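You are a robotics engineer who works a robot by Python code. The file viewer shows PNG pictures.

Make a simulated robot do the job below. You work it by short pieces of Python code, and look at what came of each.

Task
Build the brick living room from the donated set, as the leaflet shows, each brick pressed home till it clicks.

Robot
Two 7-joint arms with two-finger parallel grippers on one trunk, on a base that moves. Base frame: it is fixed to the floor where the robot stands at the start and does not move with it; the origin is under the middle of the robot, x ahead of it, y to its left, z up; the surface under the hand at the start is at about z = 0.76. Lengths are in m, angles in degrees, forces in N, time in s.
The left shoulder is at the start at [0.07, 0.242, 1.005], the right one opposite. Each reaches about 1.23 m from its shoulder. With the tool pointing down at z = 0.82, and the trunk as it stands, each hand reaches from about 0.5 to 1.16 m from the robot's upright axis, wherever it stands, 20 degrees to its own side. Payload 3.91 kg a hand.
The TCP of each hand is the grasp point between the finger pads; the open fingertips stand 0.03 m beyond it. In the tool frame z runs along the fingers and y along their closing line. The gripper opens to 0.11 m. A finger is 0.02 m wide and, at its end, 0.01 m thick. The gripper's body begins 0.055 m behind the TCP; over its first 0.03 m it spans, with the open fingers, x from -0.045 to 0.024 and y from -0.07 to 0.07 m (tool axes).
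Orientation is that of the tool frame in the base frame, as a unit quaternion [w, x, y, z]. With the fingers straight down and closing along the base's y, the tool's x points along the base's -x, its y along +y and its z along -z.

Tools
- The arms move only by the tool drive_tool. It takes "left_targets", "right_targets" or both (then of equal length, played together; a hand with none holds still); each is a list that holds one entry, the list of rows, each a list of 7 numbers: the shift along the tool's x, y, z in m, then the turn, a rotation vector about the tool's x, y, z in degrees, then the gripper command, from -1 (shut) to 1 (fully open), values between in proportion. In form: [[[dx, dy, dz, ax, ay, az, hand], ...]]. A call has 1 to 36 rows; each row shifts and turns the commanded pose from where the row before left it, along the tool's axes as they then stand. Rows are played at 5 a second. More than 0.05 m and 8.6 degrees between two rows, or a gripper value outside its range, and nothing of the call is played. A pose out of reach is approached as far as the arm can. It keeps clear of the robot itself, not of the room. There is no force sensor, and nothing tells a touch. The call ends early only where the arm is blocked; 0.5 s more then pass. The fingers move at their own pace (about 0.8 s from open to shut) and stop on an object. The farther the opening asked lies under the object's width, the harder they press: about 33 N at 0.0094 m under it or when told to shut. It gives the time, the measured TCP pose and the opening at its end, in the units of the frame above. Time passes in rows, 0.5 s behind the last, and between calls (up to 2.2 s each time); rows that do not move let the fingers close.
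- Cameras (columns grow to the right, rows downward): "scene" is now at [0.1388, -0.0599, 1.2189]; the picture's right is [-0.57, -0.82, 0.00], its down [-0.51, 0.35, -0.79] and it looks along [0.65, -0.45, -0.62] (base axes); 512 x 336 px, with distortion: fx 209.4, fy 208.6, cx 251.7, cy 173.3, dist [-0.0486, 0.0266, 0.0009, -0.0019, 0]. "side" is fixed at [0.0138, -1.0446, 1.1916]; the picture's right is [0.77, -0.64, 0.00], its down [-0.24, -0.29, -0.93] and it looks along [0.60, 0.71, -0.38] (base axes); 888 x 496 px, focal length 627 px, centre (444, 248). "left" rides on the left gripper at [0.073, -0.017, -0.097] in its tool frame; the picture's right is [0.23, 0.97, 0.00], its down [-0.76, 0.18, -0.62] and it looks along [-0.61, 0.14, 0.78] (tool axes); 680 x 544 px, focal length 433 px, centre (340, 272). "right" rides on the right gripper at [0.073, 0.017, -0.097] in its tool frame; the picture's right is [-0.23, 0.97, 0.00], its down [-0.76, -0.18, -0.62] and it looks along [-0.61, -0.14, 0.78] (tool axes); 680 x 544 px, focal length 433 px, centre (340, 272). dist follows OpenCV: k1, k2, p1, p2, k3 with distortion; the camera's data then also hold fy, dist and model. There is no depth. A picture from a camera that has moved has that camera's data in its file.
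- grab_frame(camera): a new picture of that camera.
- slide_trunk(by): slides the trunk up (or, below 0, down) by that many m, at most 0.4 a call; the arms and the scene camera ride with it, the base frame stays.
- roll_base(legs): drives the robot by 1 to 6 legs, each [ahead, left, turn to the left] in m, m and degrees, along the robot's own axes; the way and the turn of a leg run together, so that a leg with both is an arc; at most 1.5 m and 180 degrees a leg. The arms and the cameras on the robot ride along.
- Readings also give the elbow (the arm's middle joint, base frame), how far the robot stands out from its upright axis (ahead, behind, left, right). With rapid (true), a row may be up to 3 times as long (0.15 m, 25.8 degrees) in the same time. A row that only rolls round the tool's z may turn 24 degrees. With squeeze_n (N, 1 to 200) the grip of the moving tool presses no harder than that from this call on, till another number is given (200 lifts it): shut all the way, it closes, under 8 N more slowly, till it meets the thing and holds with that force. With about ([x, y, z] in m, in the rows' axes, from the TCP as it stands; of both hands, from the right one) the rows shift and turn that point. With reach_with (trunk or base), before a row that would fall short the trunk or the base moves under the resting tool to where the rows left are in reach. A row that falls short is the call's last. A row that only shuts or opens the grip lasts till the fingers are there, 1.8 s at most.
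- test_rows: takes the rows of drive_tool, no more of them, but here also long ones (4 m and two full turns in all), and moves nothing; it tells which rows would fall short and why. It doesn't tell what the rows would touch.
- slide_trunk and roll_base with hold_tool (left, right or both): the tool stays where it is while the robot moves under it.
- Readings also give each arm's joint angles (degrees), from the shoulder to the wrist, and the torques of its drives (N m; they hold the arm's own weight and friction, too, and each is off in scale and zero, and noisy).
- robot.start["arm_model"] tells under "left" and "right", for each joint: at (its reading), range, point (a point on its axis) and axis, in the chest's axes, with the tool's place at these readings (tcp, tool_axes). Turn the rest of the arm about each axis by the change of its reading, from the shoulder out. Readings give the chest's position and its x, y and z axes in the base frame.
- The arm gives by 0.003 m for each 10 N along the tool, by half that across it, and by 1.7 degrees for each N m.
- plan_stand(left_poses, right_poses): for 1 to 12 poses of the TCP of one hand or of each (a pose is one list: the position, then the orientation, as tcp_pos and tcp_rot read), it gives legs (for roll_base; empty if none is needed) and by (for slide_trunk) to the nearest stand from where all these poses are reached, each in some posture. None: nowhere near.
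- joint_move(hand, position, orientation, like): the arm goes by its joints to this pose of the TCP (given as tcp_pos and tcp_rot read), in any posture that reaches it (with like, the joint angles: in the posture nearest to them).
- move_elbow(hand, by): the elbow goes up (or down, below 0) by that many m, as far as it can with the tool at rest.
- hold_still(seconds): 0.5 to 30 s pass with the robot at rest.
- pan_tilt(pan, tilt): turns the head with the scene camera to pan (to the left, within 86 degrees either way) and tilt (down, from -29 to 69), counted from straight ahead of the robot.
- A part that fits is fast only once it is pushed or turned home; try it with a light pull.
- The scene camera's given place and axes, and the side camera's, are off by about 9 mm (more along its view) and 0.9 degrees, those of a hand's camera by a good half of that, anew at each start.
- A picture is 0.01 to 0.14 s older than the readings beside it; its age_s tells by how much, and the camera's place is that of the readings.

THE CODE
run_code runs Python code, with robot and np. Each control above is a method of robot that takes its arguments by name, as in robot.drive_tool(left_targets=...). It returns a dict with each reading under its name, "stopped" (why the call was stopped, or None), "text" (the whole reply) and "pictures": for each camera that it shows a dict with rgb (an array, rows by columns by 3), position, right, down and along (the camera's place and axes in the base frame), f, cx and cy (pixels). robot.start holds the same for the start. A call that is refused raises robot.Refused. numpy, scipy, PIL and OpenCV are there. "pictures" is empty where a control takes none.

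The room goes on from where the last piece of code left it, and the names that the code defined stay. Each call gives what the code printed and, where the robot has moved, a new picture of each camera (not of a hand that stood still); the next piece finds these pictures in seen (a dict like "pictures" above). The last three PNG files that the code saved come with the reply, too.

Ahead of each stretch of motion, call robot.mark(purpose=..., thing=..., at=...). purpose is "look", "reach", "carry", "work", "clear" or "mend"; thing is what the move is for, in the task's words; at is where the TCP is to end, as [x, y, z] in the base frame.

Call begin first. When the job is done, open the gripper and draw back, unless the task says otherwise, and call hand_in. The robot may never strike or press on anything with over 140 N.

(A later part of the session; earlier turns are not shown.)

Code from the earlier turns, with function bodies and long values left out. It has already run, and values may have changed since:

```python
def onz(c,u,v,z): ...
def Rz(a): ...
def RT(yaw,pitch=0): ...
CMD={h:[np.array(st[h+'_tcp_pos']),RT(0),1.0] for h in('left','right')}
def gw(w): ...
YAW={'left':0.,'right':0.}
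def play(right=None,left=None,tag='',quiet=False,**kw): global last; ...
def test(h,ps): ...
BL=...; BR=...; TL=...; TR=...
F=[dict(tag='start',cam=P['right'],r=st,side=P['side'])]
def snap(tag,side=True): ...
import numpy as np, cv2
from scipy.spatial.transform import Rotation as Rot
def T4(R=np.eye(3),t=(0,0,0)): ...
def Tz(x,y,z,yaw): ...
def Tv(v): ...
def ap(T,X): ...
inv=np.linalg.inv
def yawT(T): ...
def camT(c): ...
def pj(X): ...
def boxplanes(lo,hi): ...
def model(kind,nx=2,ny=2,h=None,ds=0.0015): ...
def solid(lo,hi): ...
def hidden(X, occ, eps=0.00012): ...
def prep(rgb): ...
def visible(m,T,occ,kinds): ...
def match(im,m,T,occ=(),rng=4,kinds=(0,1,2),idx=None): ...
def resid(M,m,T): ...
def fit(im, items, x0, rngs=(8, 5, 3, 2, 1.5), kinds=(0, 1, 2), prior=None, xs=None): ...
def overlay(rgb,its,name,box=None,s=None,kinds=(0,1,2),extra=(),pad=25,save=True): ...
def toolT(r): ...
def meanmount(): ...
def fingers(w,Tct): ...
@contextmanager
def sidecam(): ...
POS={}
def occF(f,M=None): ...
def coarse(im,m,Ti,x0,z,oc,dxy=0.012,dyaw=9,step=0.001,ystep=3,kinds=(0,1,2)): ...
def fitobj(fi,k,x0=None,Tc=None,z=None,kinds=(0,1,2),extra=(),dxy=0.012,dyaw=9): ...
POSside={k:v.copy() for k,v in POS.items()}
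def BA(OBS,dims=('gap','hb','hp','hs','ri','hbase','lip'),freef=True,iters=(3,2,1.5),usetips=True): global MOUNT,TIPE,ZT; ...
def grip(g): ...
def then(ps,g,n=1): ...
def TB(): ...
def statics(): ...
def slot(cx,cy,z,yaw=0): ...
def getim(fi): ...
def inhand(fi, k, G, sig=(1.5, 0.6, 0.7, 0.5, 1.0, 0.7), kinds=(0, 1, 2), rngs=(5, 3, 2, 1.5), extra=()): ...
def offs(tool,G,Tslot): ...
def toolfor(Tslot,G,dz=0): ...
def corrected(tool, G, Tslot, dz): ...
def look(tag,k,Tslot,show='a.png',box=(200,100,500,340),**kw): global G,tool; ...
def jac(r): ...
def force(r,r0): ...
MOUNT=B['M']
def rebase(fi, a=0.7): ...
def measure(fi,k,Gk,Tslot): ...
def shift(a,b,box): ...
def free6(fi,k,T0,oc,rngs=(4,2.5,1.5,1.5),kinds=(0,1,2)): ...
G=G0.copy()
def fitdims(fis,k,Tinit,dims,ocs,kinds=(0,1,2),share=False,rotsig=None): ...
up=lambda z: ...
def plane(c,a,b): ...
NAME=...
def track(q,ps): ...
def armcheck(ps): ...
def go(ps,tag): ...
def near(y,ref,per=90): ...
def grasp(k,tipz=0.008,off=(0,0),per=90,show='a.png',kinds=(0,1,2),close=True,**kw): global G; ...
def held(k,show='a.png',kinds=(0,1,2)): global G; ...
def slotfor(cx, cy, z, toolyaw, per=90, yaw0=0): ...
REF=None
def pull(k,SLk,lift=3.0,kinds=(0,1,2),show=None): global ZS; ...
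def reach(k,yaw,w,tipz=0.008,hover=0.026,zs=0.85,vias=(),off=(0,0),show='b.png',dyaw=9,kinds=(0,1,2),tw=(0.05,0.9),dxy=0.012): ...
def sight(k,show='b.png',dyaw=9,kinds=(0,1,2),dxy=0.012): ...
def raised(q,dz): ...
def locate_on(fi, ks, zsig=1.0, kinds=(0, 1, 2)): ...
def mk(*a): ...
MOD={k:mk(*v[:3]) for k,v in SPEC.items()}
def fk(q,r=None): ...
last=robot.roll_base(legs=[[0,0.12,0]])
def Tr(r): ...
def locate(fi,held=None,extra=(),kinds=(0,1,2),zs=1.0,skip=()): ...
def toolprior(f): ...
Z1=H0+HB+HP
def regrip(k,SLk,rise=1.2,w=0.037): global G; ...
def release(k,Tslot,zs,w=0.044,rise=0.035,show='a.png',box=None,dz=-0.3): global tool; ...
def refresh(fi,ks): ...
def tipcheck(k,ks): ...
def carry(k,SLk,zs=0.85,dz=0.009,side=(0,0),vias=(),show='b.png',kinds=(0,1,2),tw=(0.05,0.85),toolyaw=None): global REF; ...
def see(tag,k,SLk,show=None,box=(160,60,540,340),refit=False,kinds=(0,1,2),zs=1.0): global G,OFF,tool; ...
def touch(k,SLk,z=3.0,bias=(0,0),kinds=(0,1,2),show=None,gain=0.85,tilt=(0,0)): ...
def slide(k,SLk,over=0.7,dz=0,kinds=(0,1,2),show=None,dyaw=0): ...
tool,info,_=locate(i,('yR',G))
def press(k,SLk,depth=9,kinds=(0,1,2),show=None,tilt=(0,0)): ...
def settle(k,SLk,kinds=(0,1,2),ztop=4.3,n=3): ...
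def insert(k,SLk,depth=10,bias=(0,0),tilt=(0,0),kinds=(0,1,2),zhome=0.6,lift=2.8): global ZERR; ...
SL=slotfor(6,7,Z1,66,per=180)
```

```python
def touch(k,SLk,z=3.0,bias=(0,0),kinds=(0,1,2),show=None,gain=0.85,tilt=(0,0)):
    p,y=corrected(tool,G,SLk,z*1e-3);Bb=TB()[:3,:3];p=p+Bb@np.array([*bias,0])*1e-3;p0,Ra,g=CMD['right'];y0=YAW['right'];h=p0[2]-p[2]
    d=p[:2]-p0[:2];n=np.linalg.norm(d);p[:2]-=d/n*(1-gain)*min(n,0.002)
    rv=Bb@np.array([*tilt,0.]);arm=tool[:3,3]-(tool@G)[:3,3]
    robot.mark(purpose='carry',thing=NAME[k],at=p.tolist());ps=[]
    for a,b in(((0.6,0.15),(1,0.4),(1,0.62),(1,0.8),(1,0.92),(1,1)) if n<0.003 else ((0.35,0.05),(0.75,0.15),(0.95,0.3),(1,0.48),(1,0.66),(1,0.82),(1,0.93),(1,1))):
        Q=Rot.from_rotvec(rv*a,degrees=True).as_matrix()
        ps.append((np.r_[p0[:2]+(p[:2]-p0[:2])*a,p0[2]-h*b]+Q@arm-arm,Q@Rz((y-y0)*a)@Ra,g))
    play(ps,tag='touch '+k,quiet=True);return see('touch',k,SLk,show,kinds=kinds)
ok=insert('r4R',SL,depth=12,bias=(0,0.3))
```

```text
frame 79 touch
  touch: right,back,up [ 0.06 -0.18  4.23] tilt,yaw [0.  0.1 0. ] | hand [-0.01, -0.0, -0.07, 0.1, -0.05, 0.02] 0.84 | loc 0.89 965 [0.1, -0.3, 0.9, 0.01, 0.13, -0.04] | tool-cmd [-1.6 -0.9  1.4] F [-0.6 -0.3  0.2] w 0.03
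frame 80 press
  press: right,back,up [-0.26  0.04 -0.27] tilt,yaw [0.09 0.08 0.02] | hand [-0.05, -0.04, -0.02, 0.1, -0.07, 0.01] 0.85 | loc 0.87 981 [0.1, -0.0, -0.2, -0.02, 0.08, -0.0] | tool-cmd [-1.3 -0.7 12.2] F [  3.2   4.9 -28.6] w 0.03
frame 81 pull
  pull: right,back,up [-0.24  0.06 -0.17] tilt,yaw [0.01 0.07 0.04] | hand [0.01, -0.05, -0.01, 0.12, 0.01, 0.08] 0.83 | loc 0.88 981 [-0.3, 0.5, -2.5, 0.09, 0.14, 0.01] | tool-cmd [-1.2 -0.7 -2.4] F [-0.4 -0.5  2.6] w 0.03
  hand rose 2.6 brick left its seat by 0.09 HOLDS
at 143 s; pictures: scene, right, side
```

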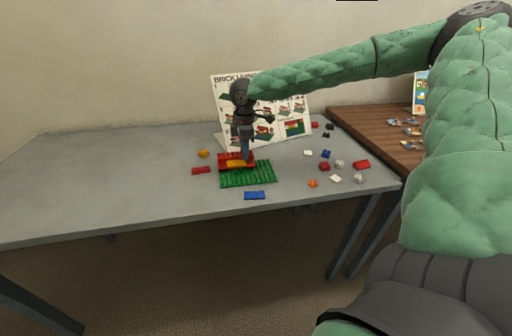

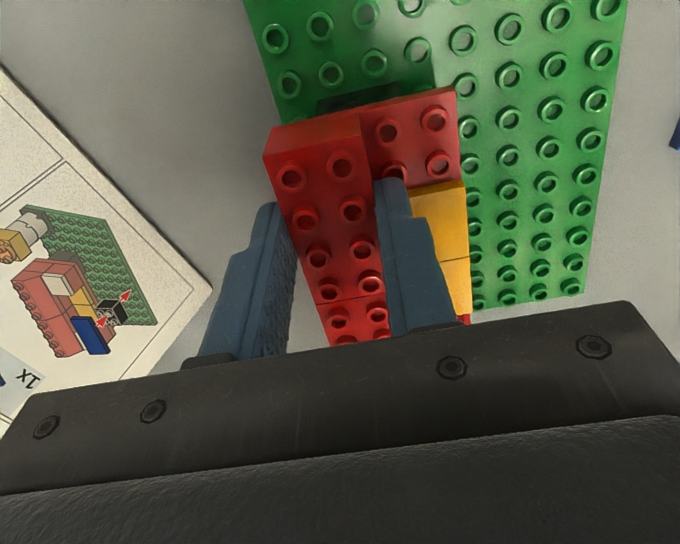

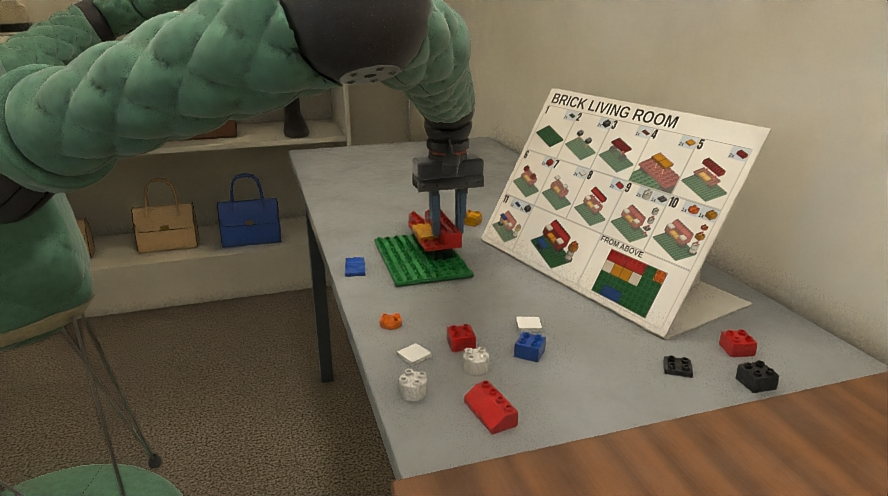

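```python
release('r4R',SL,ZS,w=0.042,rise=0.03)
reach('r2A',62,0.046,tipz=0.0095,hover=0.024,zs=0.86)
```

```text
frame 82 released r4R
  loc {'med': 0.24, 'inl': 0.85, 'n': 1470, 'dpri': [0.9, -0.5, -0.1, 0.04, 0.11, 0.01]}
  base [   0.6186   -0.2582 -114.2156]
  placed r4R off its seat [ 0.17 -0.02 -0.37 -0.19] {'med': 0.22, 'inl': 0.83, 'n': 306}
[71] hover r2A right t=148.0 pos [0.4836, -0.5133, 0.8226] err mm [-2.5 -0.9 -0.1] rot err [0.04 0.16 0.01] w 0.0459 stopped None
   elbow [0.0139, -0.6512, 0.8839] pred [ 0.03 -0.64  0.86] q [-34.8, 73.5, 46.0, 122.9, 83.9, -105.4, -41.0]
frame 83 hover r2A
   r2A [  0.4865  -0.5125 -27.8779] moved [ 0.3 -0.1  0.2] {'med': 0.18, 'inl': 0.91, 'n': 195}
at 148 s; pictures: scene, right, side, a.png, b.png
```

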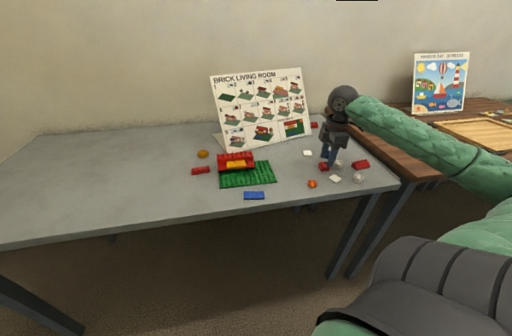

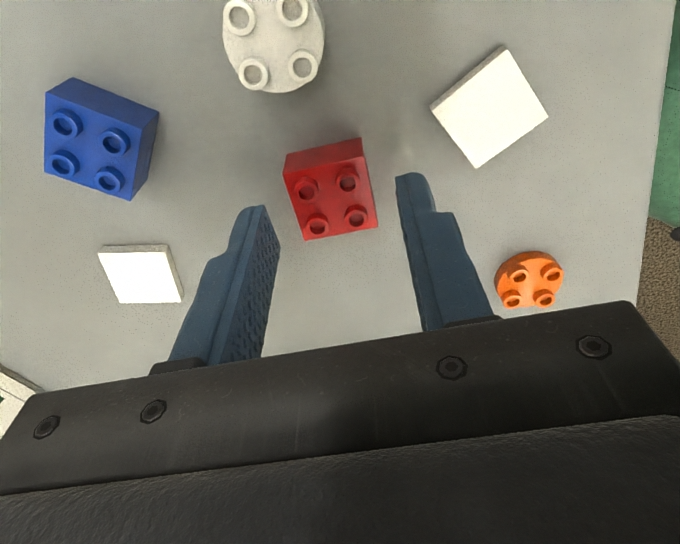

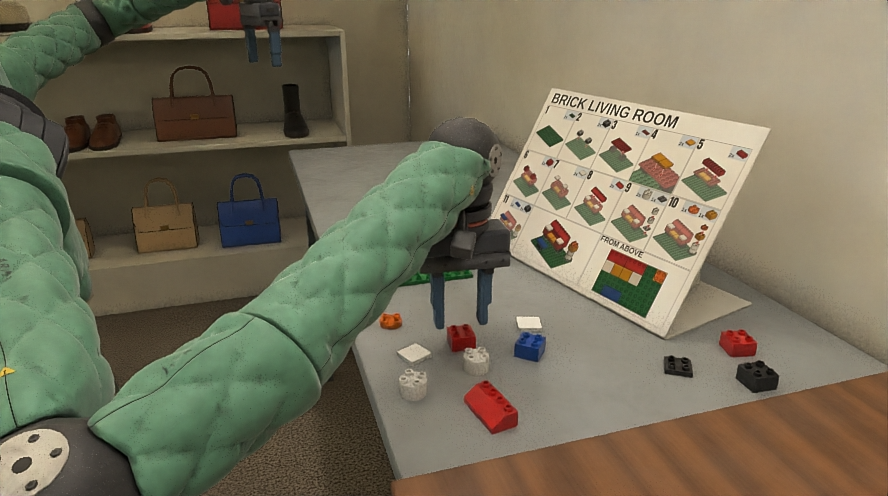

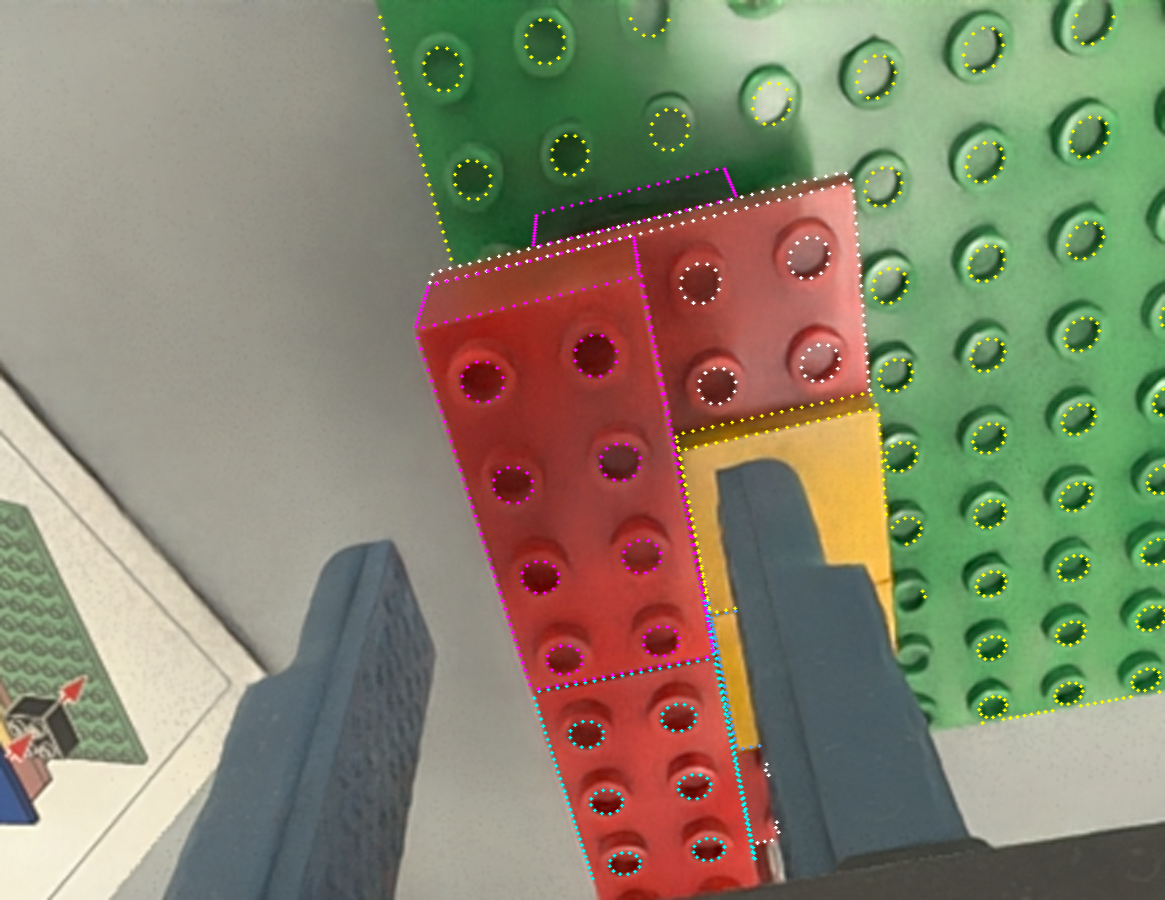

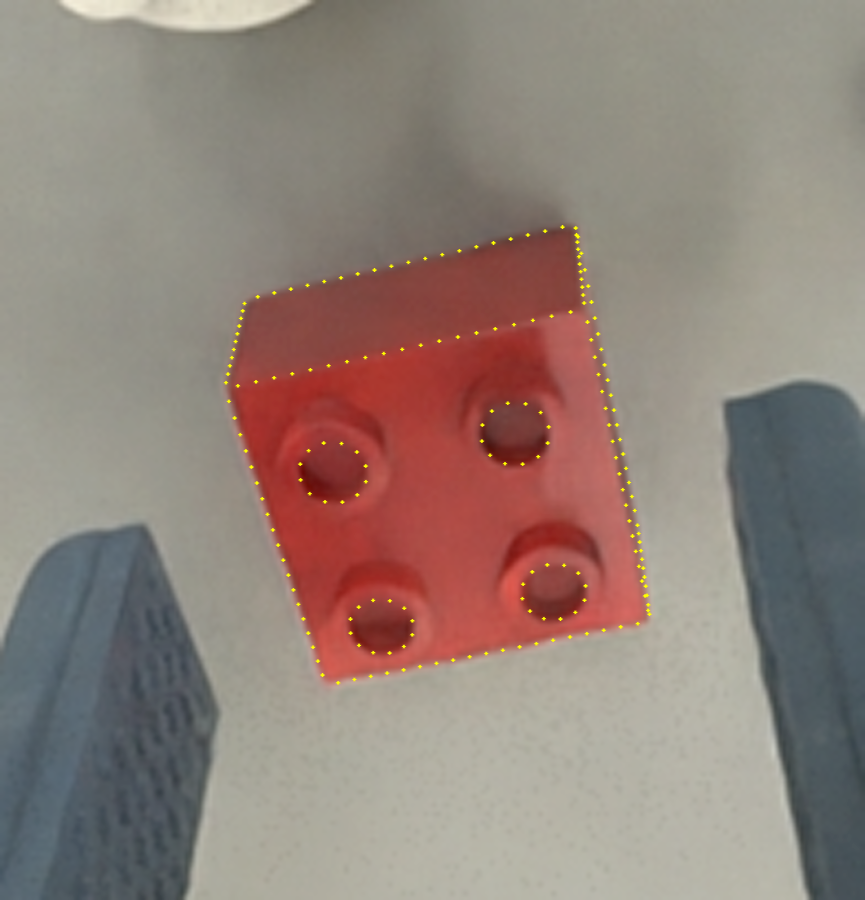

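```python
ks=refresh(83,['r2A','blue','wA','wB']);x,info,_=fitobj(83,'or',dxy=0.005,dyaw=45);print('or',x,info);POS['or']=x
locate_on(83,['r2A','blue'])
grasp('r2A',tipz=0.0095)
SL=slotfor(1,5,Z1,-24);carry('r2A',SL,zs=0.868,toolyaw=-24,side=(-0.8,-5),dz=0.0100)
```

```text
r2A [  0.4865  -0.5125 -27.8779] {'med': 0.18, 'inl': 0.91, 'n': 195}
   blue [  0.5388  -0.5857 -64.8979] {'med': 0.15, 'inl': 0.96, 'n': 195}
   wA [  0.59    -0.5368 -39.7684] {'med': 0.35, 'inl': 0.88, 'n': 113}
   wB [ 0.4219 -0.4959  1.1741] {'med': 0.21, 'inl': 0.98, 'n': 100}
or [  0.4483  -0.4088 -37.6405] {'med': 0.17, 'inl': 0.89, 'n': 100}
  height check [0.2  0.02 0.02] {'med': 0.16, 'inl': 0.93, 'n': 390} fingertips above table 33.36
[72] grasp r2A right t=149.8 pos [0.4858, -0.5124, 0.7994] err mm [-1.8 -0.6  0.7] rot err [-0.2  -0.12 -0.02] w 0.0304 stopped None
frame 84 grasp r2A
  on table [  0.4862  -0.512  -27.8717] [-0.03 -0.17 40.28] {'med': 0.38, 'inl': 0.84, 'n': 163}
  inhand [ 0.32 -0.09 39.78] rot -89.95 {'med': 0.25, 'inl': 0.85, 'n': 162, 'd': [0.36, 0.08, -0.5, 0.16, 0.18, -0.03]}
[73] carry r2A right t=155.1 pos [0.661, -0.1898, 0.8408] err mm [-1.1 -0.7 -0.2] rot err [ 0.27  0.18 -0.45] w 0.0304 stopped None
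   elbow [0.3436, -0.5456, 1.211] pred [ 0.35 -0.54  1.21] q [-49.0, 126.7, 42.8, 119.6, 105.1, -68.2, 78.0]
frame 85 over slot
  G updated [ 0.36  0.02 39.35]
  over slot: right,back,up [ 0.62 -5.6  10.36] tilt,yaw [-0.24 -0.02 -0.56] | hand [0.04, 0.11, -0.43, 0.08, -0.07, 0.24] 0.75 | loc 0.86 1417 [-0.5, -0.9, -0.4, 0.01, -0.03, -0.06] | tool-cmd [-1.1 -1.3 -0.1] F [0. 0. 0.] w 0.0304
at 155 s; pictures: scene, right, side, a.png, b.png
```

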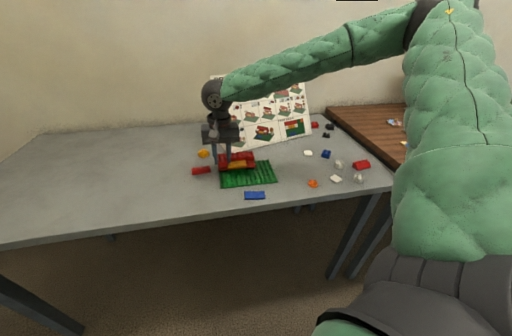

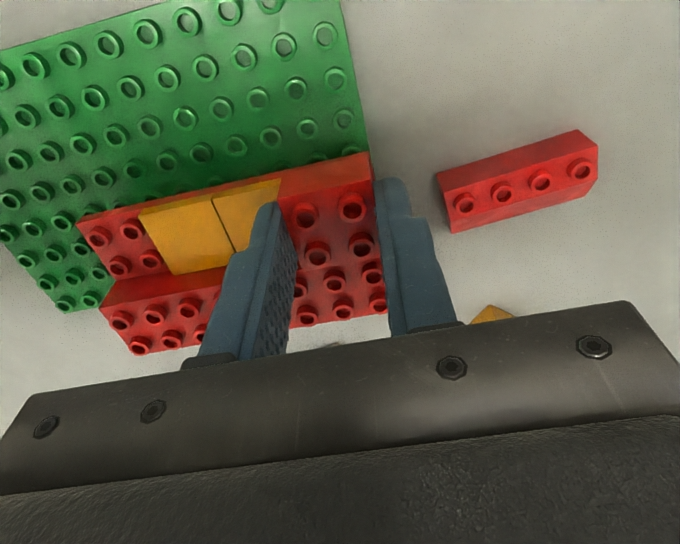

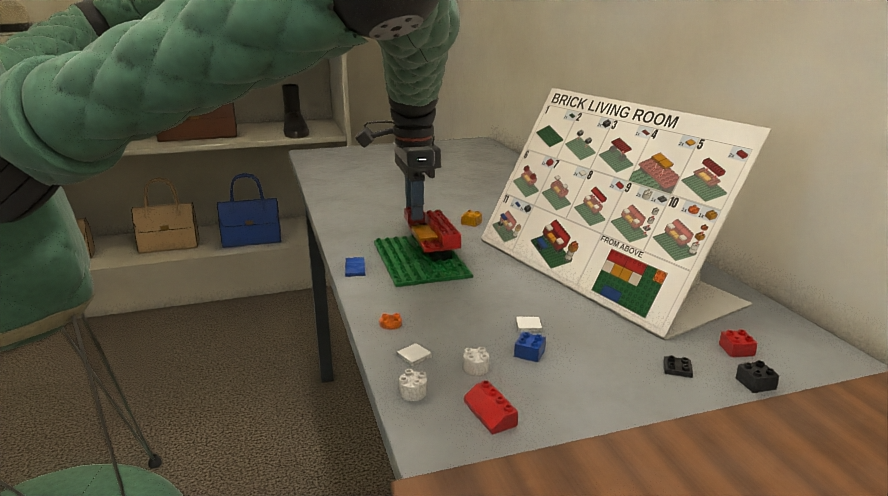

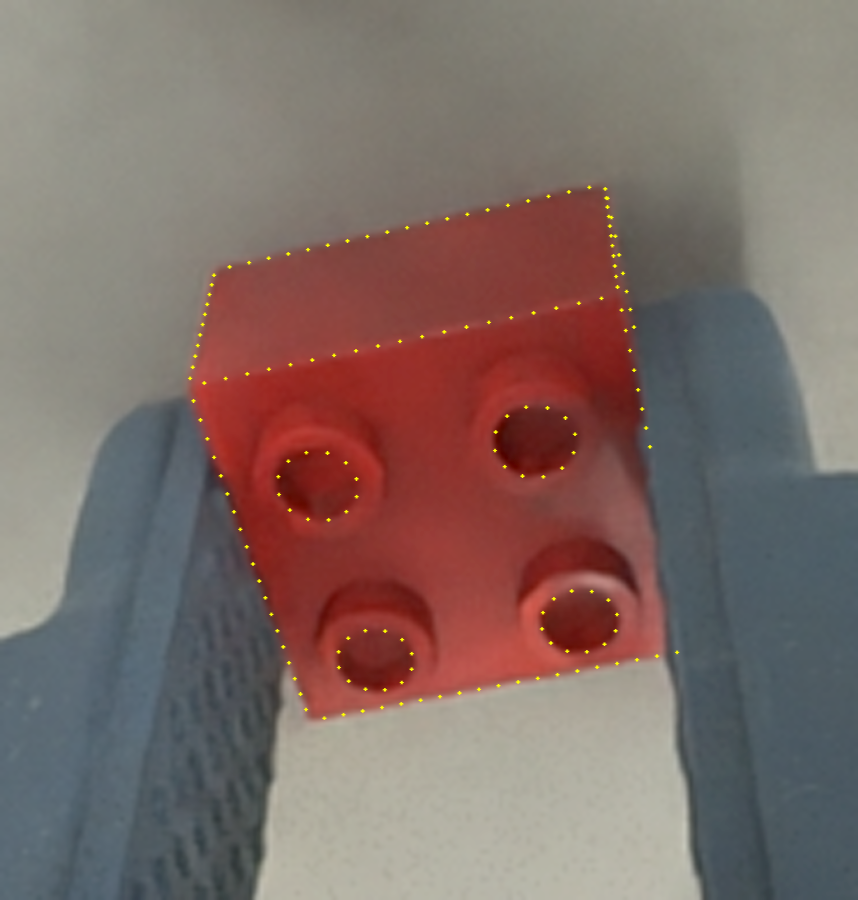

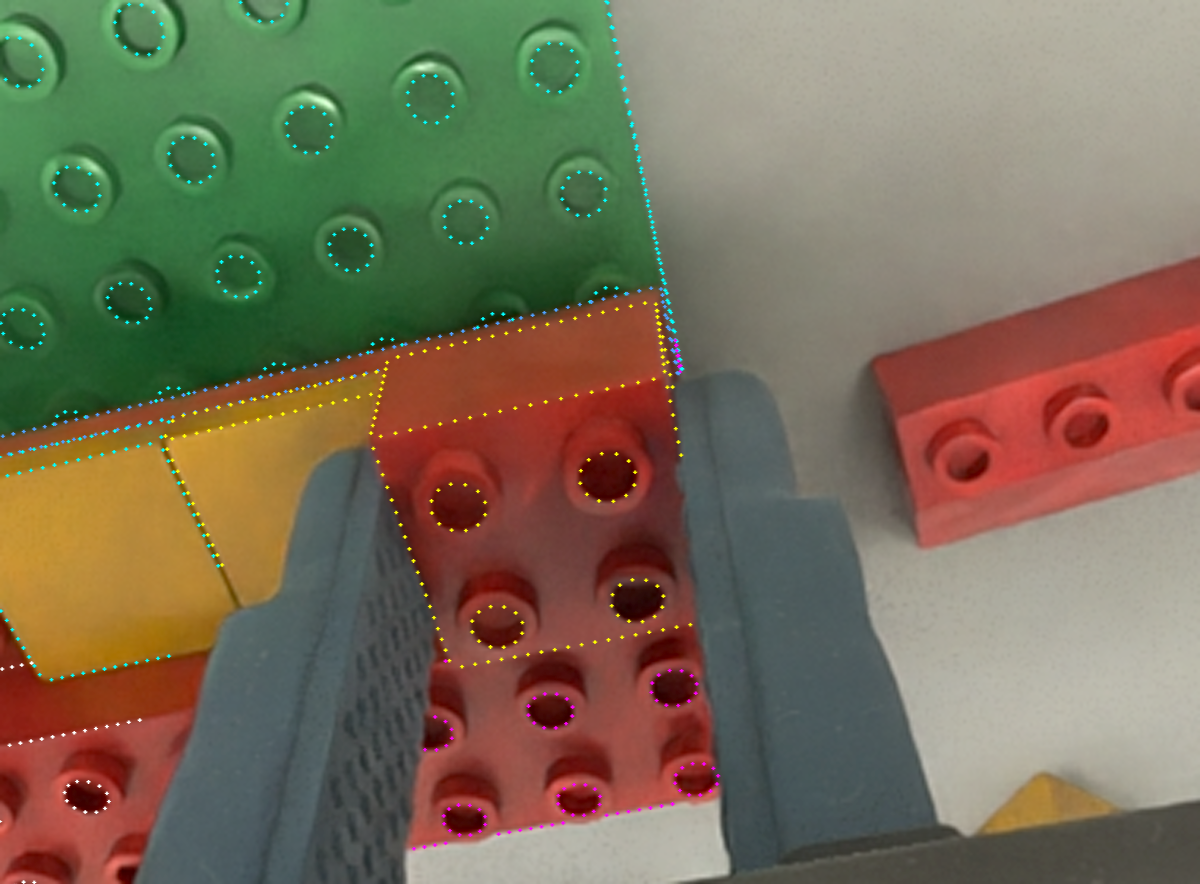

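```python
def gripshift(fa,fb,k):
    # how far the held brick moved in the picture between two frames (px)
    m=MOD[k];uv=pj(ap(inv(MOUNT)@G,m['P'][m['K']==2] if (m['K']==2).any() else m['P']));lo=uv.min(0).astype(int)-6;hi=uv.max(0).astype(int)+6
    try:return shift(fa,fb,(lo[0]-6,max(lo[1]-6,0),hi[0]+4,hi[1]+4))
    except Exception as e:return None
print(gripshift(84,85,'r2A'))
G,info,_=inhand(84,'r2A',G,sig=(1.5,0.6,0.5,0.3,0.4,0.7));print(G[:3,3]*1e3,info)
tool,info,_=locate(85,('r2A',G));OFF=offs(tool,G,SL);print(SL[:3,:3]@OFF[:3],OFF[3:])
def see(tag,k,SLk,show=None,box=(160,60,540,340),refit=False,kinds=(0,1,2),zs=1.0):
    global tool,G,OFF
    i=snap(tag,side=False);Gi,inf,it=inhand(i,k,G,sig=(1.0,0.5,0.3,0.3,0.4,0.6),kinds=kinds,extra=[(m,inv(toolprior(F[i])@MOUNT)@T) for m,T in statics()[1:]] if tag!='over slot' else ())
    if refit=='force' or np.abs(inf['d'][:3]).max()>0.6 or np.abs(inf['d'][3:]).max()>1.0:G=Gi;print('  G updated',np.round(G[:3,3]*1e3,2))
    it=(it[0],inv(MOUNT)@G,it[2])
    tool,info,its=locate(i,(k,G),zs=zs);OFF=offs(tool,G,SLk);Rs=SLk[:3,:3]
    print(f"  {tag}: right,back,up",np.round(Rs@OFF[:3],2),'tilt,yaw',np.round(Rs@OFF[3:],2),'| hand',inf['d'],inf['inl'],'| loc',info['inl'],info['n'],info['dpri'],'| tool-cmd',np.round((tool[:3,3]-CMD['right'][0])*1e3,1),'F',np.round(force(last,REF)[0],1) if REF else '','w',last['right_gripper_width'])
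    if show:overlay(F[i]['cam']['rgb'],[it]+its,show,box=box)
    return OFF
ok=insert('r2A',SL,depth=10,bias=(-0.35,0))
```

```text
[0.24, -0.03]
[ 0.5072 -0.0738 39.5081] {'med': 0.22, 'inl': 0.87, 'n': 160, 'd': [0.15, -0.09, 0.16, 0.06, 0.14, -0.21]}
[ 0.7049 -5.7444 10.2056] [-0.3778 -0.0802 -0.3488]
frame 86 touch
  touch: right,back,up [0.08 0.2  3.14] tilt,yaw [-0.   -0.17  0.15] | hand [-0.01, 0.03, -0.27, 0.06, -0.01, 0.03] 0.84 | loc 0.87 1324 [-0.6, -1.0, 0.6, -0.04, -0.09, -0.06] | tool-cmd [-0.9 -1.4  0.1] F [-0.8 -0.2 -0.7] w 0.0304
frame 87 press
  press: right,back,up [ 0.04  0.26 -0.66] tilt,yaw [ 0.11 -0.02  0.06] | hand [-0.03, -0.01, -0.12, 0.07, 0.11, 0.21] 0.83 | loc 0.85 1342 [0.8, -0.2, -0.6, 0.01, -0.12, -0.2] | tool-cmd [-0.9 -1.5  9.8] F [  0.9   2.4 -24.6] w 0.0304
frame 88 pull
  pull: right,back,up [ 0.08  0.27 -0.63] tilt,yaw [-0.04 -0.06  0.07] | hand [-0.07, -0.03, -0.05, 0.12, 0.15, 0.12] 0.86 | loc 0.86 1343 [-1.4, -1.3, -3.0, -0.06, -0.09, -0.1] | tool-cmd [-0.8 -1.5 -2.5] F [-0.4 -0.6  1.8] w 0.0304
  hand rose 3.1 brick left its seat by 0.03 HOLDS
at 159 s; pictures: scene, right, side
```

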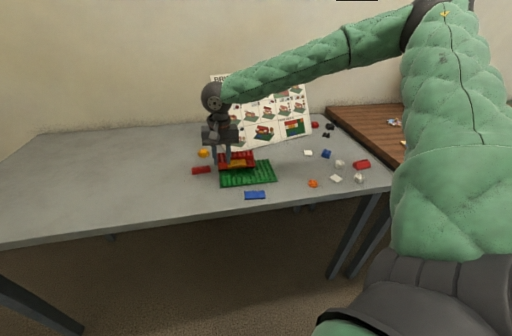

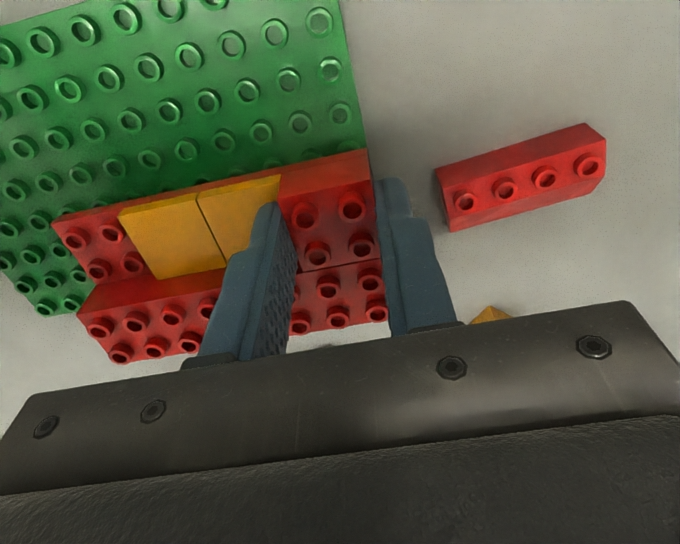

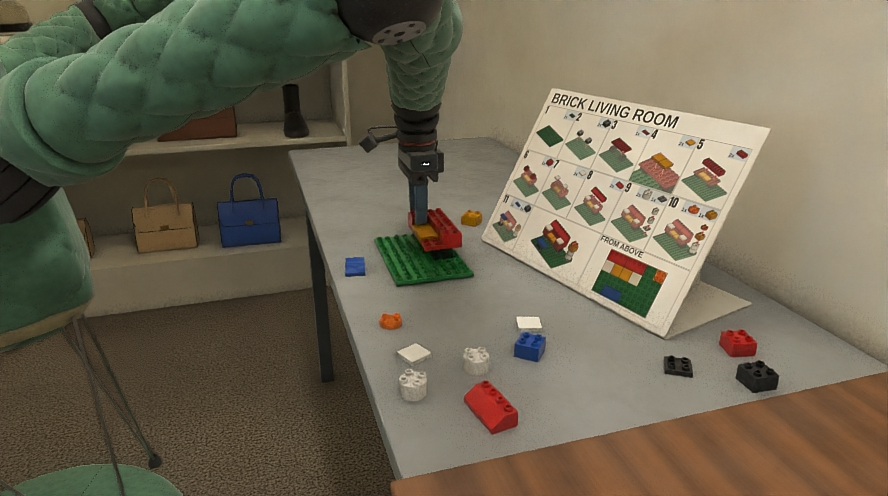

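```python
def camd(fi):
    T=(F[fi]['tool'] if 'tool' in F[fi] else toolprior(F[fi]))@MOUNT;return dict(position=T[:3,3],right=T[:3,0],down=T[:3,1],along=T[:3,2],f=433.1,cx=339.5,cy=271.5)
print('BR',onz(camd(0),286,303,0.761),'BL',onz(camd(2),417,240,0.761),onz(camd(78),221,289,0.761))
# side camera refined on the bricks measured by the hand
ks=['r2A','blue','wA','kC','kp','r2B','r4R','yb','r4L','plate','sL','bt']
print({k:np.round((POS[k][:2]-POSside[k][:2])*1e3,1).tolist() for k in ks})
LBR=onz(camd(0),286,303,0.761);LBL=onz(camd(2),417,240,0.761);LU=((TR-BR)+(TL-BL))/2;print(LU)
def handpts(w):
    def box(lo,hi,n=5): return np.array([(a,b,c) for a in np.linspace(lo[0],hi[0],n) for b in np.linspace(lo[1],hi[1],2*n) for c in np.linspace(lo[2],hi[2],n)])
    ring=lambda r,z:np.array([(r*np.cos(t),r*np.sin(t),z) for t in np.arange(16)*np.pi/8])
    return np.concatenate([box((-0.028,-0.072,-0.11),(0.028,0.072,-0.055)),box((-0.047,-0.03,-0.115),(-0.02,0.03,-0.055)),box((0.05,-0.01,-0.14),(0.11,0.05,-0.08)),box((-0.016,-w/2-0.019,-0.055),(0.016,w/2+0.019,0.03))]+[ring(0.045,z) for z in(-0.12,-0.14,-0.16)]+[ring(0.06,z) for z in(-0.18,-0.2,-0.22)])
def leafdist(ps):
    e=LBR-LBL;out=[]
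    for p,R,g in ps:
        X=handpts(max(0.032,(g+1)*0.055))@R.T+p-LBL;a=np.clip(X@e/(e@e),0,1);b=np.clip(X@LU/(LU@LU),0,1)
        out.append(np.linalg.norm(X-a[:,None]*e-b[:,None]*LU,axis=1).min())
    return np.array(out)
x=POS['r2B']
for yaw in(55,-35):
    for off in(0,0.005):
        R=RT(yaw);print(yaw,off,leafdist([(np.array([*x[:2],z])+R[:,0]*off,R,gw(0.046)) for z in(0.799,0.823,0.85,0.87)]))
```

```text
BR [ 0.6975 -0.6794  0.761 ] BL [ 0.7584 -0.2634  0.761 ] [ 0.7592 -0.2627  0.761 ]
{'r2A': [-5.6, -1.8], 'blue': [-6.4, -1.9], 'wA': [-6.8, -2.3], 'kC': [-8.9, -0.1], 'kp': [-8.5, -0.8], 'r2B': [-9.3, -0.6], 'r4R': [-7.0, -3.6], 'yb': [-8.3, -7.4], 'r4L': [-8.0, -9.6], 'plate': [-6.7, -0.8], 'sL': [-8.9, -9.4], 'bt': [-6.8, -4.3]}
[ 0.1457 -0.0218  0.2648]
55 0 [0.0089 0.0123 0.0188 0.0234]
55 0.005 [0.0131 0.0171 0.0236 0.0283]
-35 0 [0.0007 0.0007 0.0006 0.0013]
-35 0.005 [0.001  0.0006 0.0007 0.0029]
at 159 s; pictures: none, as the robot has not moved
```

```python
def go(ps,tag):
    t=test('right',ps);w,q,e=armcheck(ps);d=leafdist(ps)
    if t!='every row is in reach' or w<0.125 or d.min()<0.011:raise RuntimeError(f'{t}; arm clearance {w:.3f} {q} {e} leaflet {np.round(d,3)}')
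    r=play(ps,tag=tag);print('   elbow',r['right_elbow'],'pred',np.round(e,2),'q',r['right_joint angles'],'leaflet',round(d.min(),3))
    if r['stopped']:raise RuntimeError(r['stopped'])
release('r2A',SL,ZS,w=0.040,rise=0.03)
off=(Rz(-POS['r2B'][2])@RT(55)[:,0]*0.005)[:2];print(off)
reach('r2B',55,0.046,tipz=0.0095,hover=0.024,zs=0.862,vias=[(0.615,-0.70,0.862),(0.69,-0.785,0.86)],off=off,tw=(0.05,0.75))
```

```text
frame 89 released r2A
  loc {'med': 0.29, 'inl': 0.85, 'n': 1887, 'dpri': [0.7, 0.4, -0.1, 0.01, -0.1, -0.08]}
  base [   0.6182   -0.2582 -114.238 ]
  placed r2A off its seat [-0.09  0.03 -0.04  0.01] {'med': 0.31, 'inl': 0.84, 'n': 195}
[-0.    -0.005]
[78] hover r2B right t=167.2 pos [0.7414, -0.7568, 0.8239] err mm [-3.4 -1.   1.2] rot err [0.25 0.26 0.03] w 0.0458 stopped None
   elbow [0.2633, -0.6215, 1.1124] pred [ 0.27 -0.61  1.11] q [-52.6, 111.7, 34.6, 65.4, 110.7, -77.5, -66.6] leaflet 0.017
frame 90 hover r2B
   r2B [  0.747   -0.753  -35.0495] moved [-0.8 -1.3 -0.4] {'med': 0.21, 'inl': 0.87, 'n': 195}
at 167 s; pictures: scene, right, side, a.png, b.png
```

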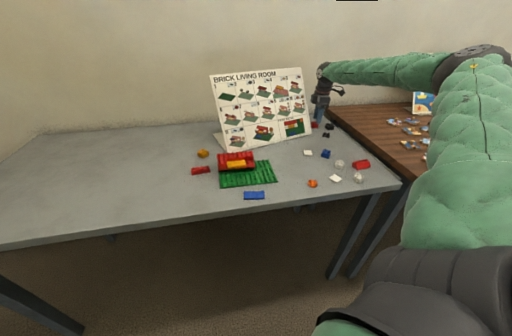

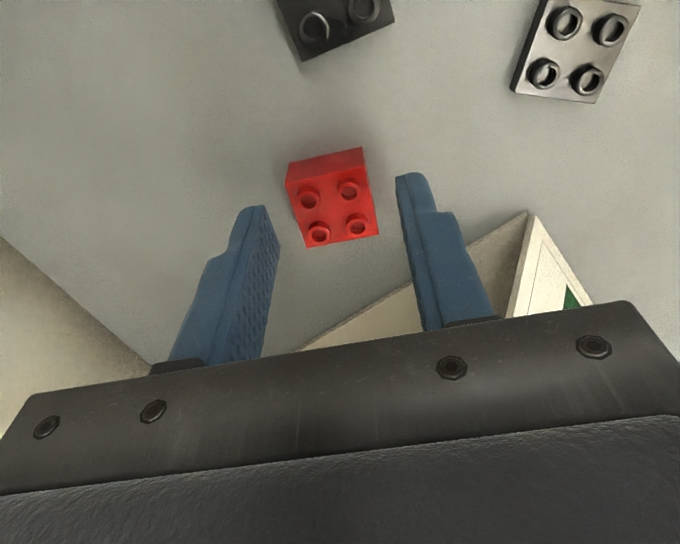

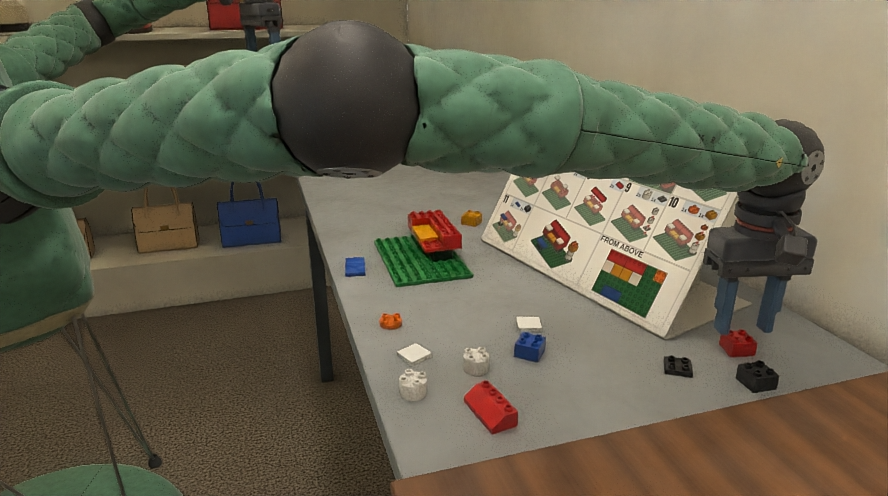

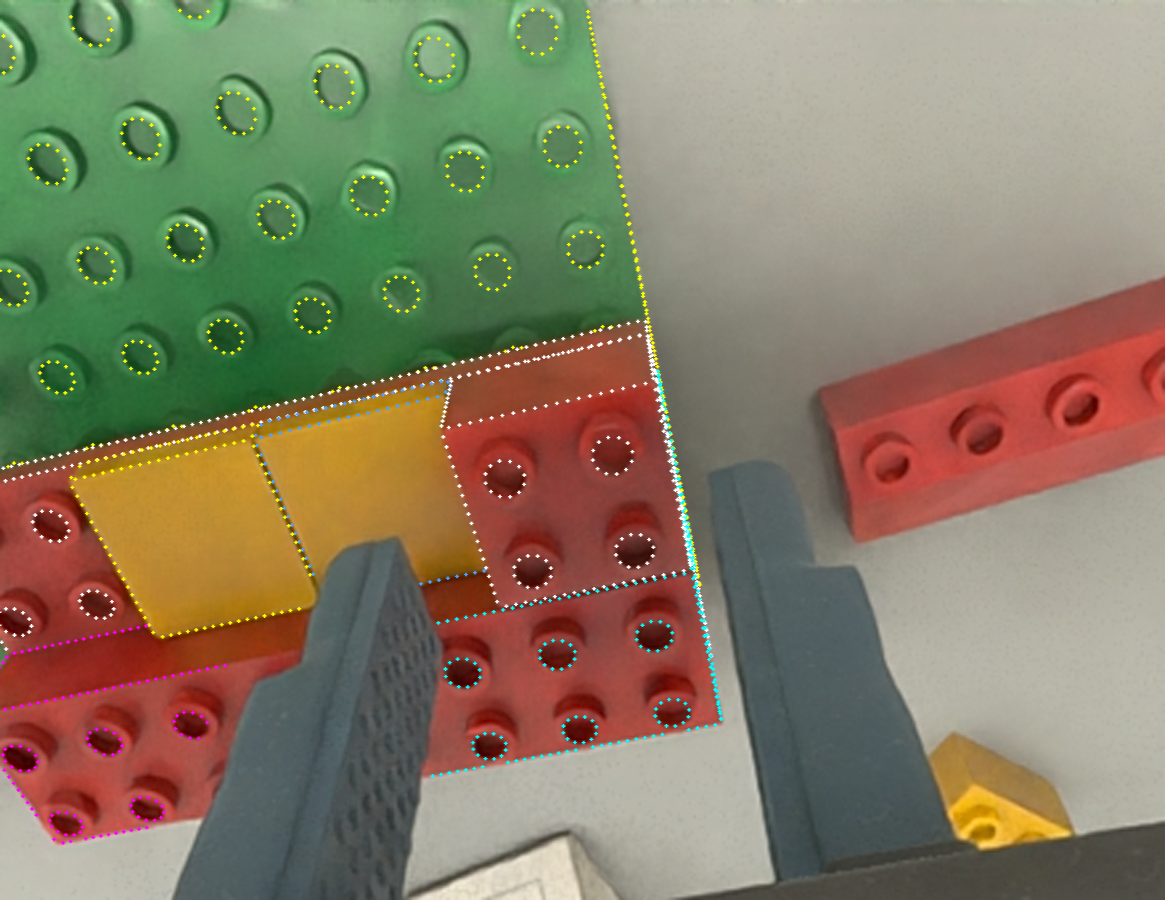

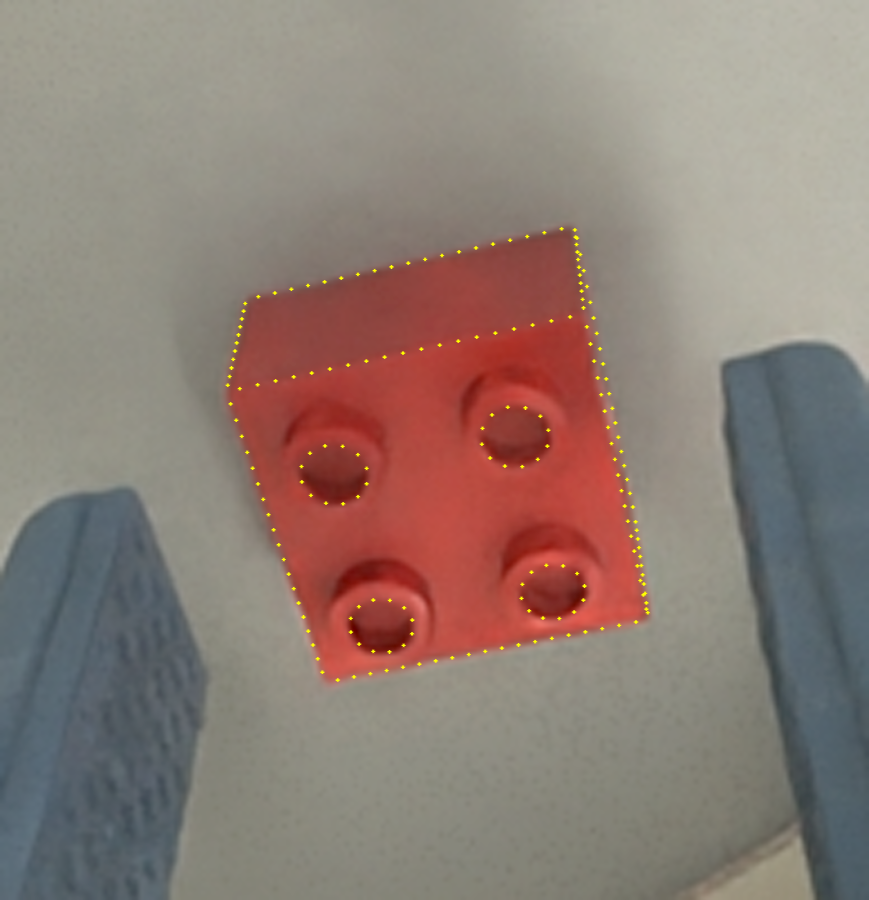

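```python
print(onz(camd(90),531,211,0.761),LBR)
locate_on(90,['r2B'])
grasp('r2B',tipz=0.0095,off=off*0.9)
SL=slotfor(7,5,Z1,-24);carry('r2B',SL,zs=0.866,toolyaw=-24,side=(0.8,-5),dz=0.0100,vias=[(0.69,-0.785,0.866),(0.61,-0.70,0.866)],tw=(0.3,0.9))
```

```text
[ 0.6958 -0.6793  0.761 ] [ 0.6975 -0.6794  0.761 ]
  height check [-0.22  0.16  0.64] {'med': 0.22, 'inl': 0.87, 'n': 195} fingertips above table 34.1
[79] grasp r2B right t=169.0 pos [0.7428, -0.7566, 0.799] err mm [-3.3 -0.6  0.7] rot err [0.35 0.31 0.08] w 0.0305 stopped None
frame 91 grasp r2B
  on table [  0.7457  -0.7526 -35.2665] [-5.3   0.09 39.59] {'med': 0.22, 'inl': 0.87, 'n': 147}
  inhand [-5.45  0.04 39.84] rot -90.21 {'med': 0.19, 'inl': 0.87, 'n': 147, 'd': [-0.15, -0.06, 0.25, 0.02, 0.06, -0.0]}
[80] carry r2B right t=174.9 pos [0.6151, -0.2769, 0.8427] err mm [-1.2 -1.   1.6] rot err [ 0.14  0.09 -0.1 ] w 0.0305 stopped None
   elbow [0.2568, -0.6055, 1.1795] pred [ 0.26 -0.59  1.18] q [-40.2, 115.9, 34.7, 123.5, 101.9, -72.1, 71.5] leaflet 0.013
frame 92 over slot
  over slot: right,back,up [ 2.2  -6.89 10.91] tilt,yaw [-0.17 -0.12 -0.21] | hand [-0.24, -0.08, 0.01, 0.02, 0.04, -0.11] 0.81 | loc 0.86 1580 [-1.3, 0.2, 0.1, 0.07, -0.08, -0.15] | tool-cmd [-2.3 -0.6  0.9] F [0. 0. 0.] w 0.0305
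at 175 s; pictures: scene, right, side, a.png, b.png
```

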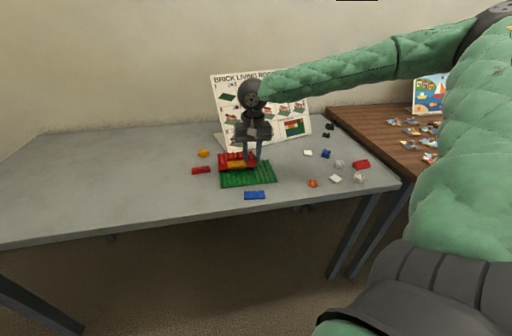

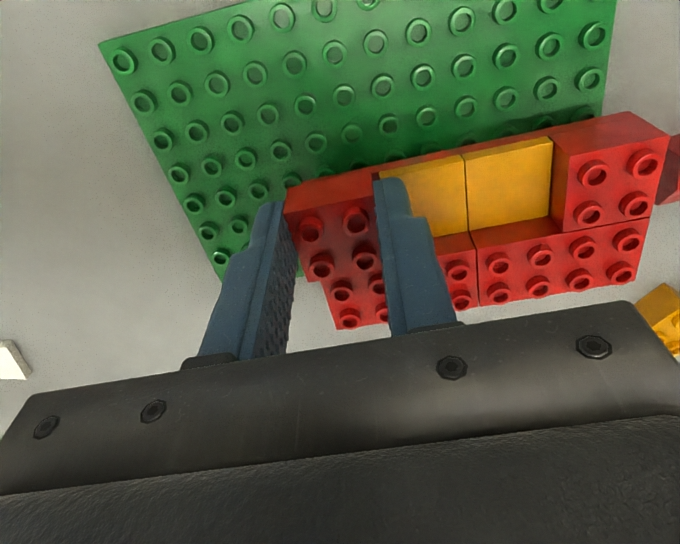

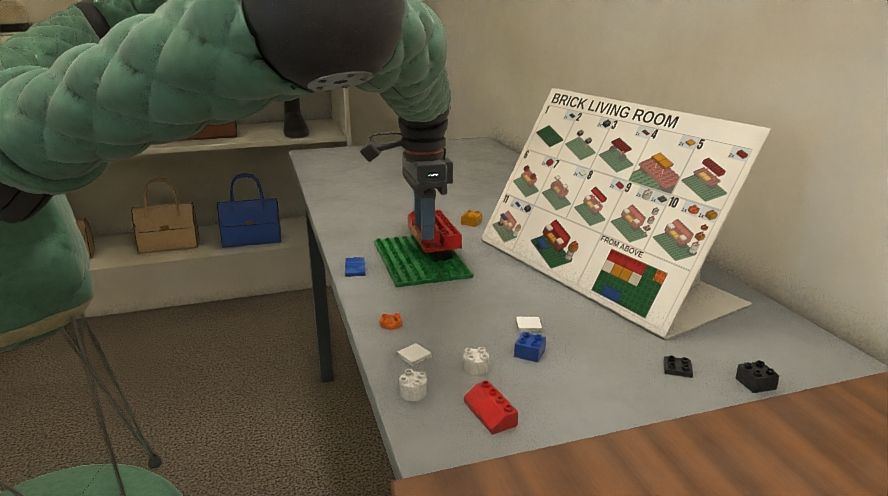

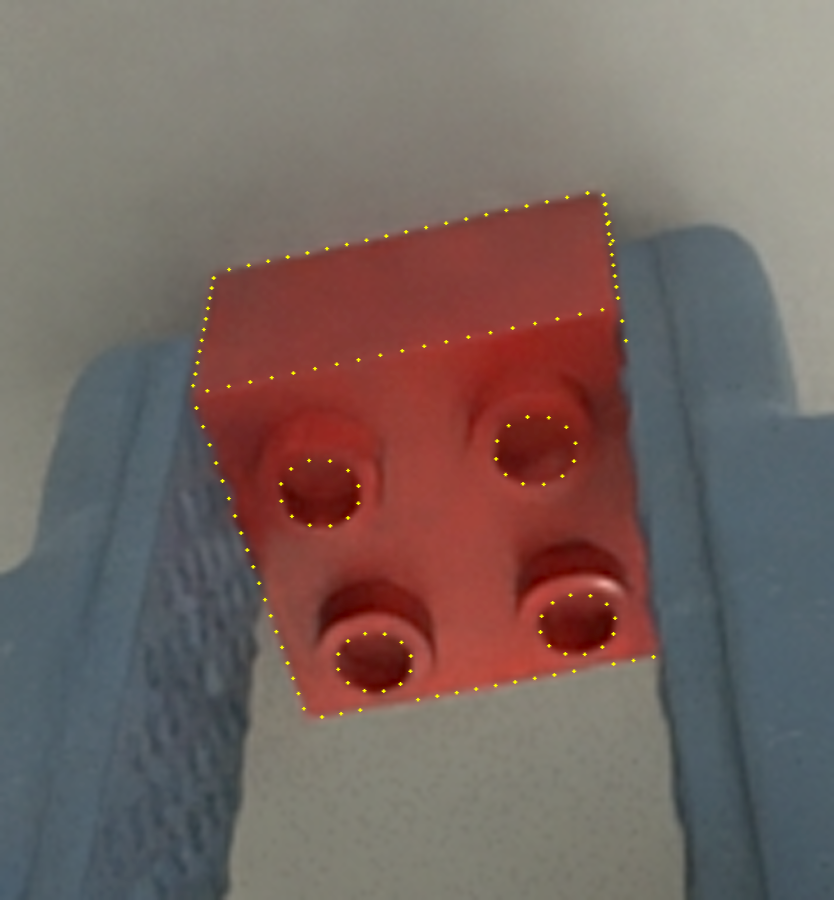

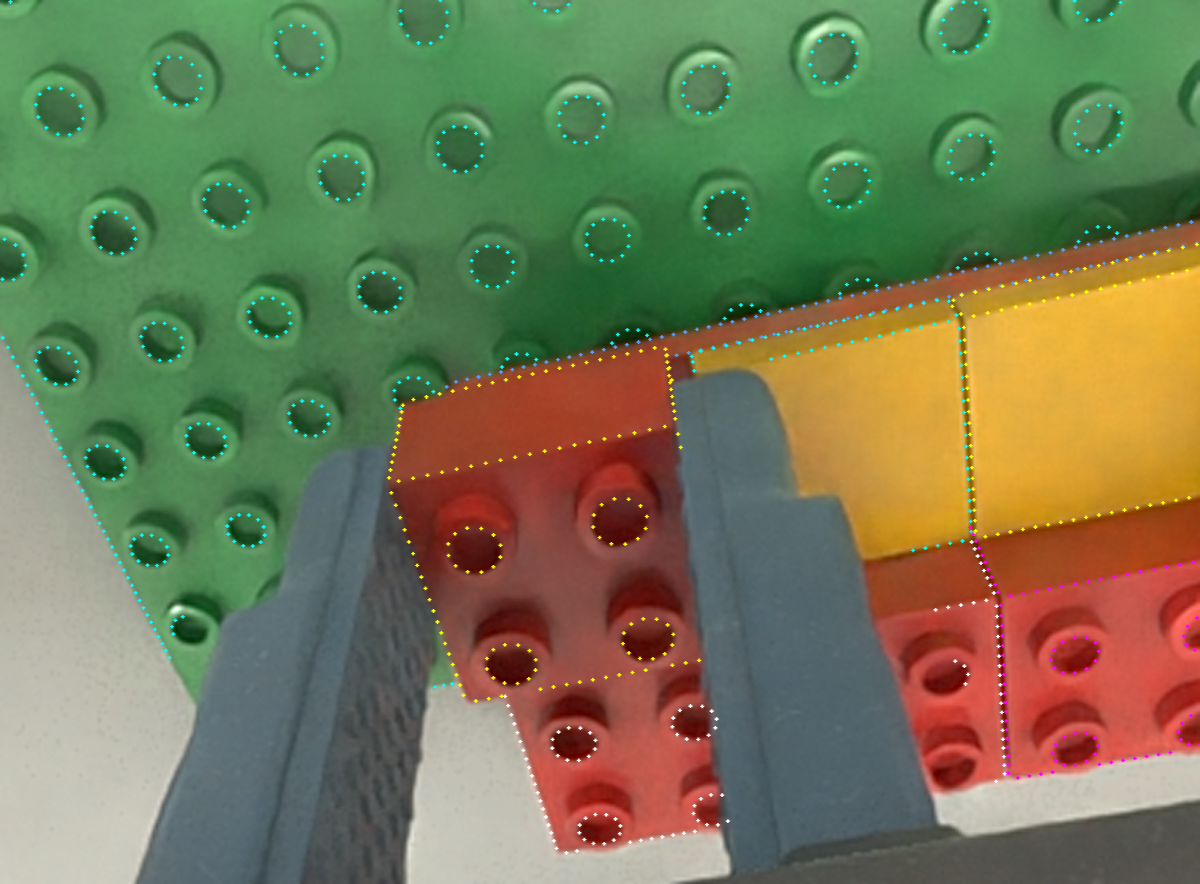

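```python
ok=insert('r2B',SL,depth=10,bias=(0.25,0.1))
```

```text
frame 93 touch
  touch: right,back,up [-0.1  -0.15  3.46] tilt,yaw [-0.12 -0.12 -0.24] | hand [-0.17, -0.04, -0.02, 0.02, 0.14, -0.05] 0.85 | loc 0.88 1549 [-0.3, -0.5, 0.7, 0.09, -0.08, -0.24] | tool-cmd [-1.8 -0.3  1.4] F [ 0.4  0.  -0.3] w 0.0305
frame 94 press
  press: right,back,up [-0.15 -0.13 -0.06] tilt,yaw [ 0.07 -0.21 -0.23] | hand [-0.11, -0.06, 0.07, -0.05, 0.36, -0.03] 0.79 | loc 0.86 1540 [0.4, 0.8, -0.5, 0.06, -0.07, -0.2] | tool-cmd [-1.8 -0.2 10.4] F [  4.5   3.9 -24.3] w 0.0305
frame 95 pull
  pull: right,back,up [-0.12 -0.15  0.02] tilt,yaw [-0.03 -0.17 -0.24] | hand [-0.09, -0.06, 0.05, -0.01, 0.3, -0.05] 0.82 | loc 0.87 1546 [-0.4, -0.6, -3.2, -0.01, -0.14, -0.25] | tool-cmd [-1.8 -0.2 -2.4] F [ 0.  -0.7  2.3] w 0.0305
  hand rose 3.3 brick left its seat by 0.08 HOLDS
at 179 s; pictures: scene, right, side
```

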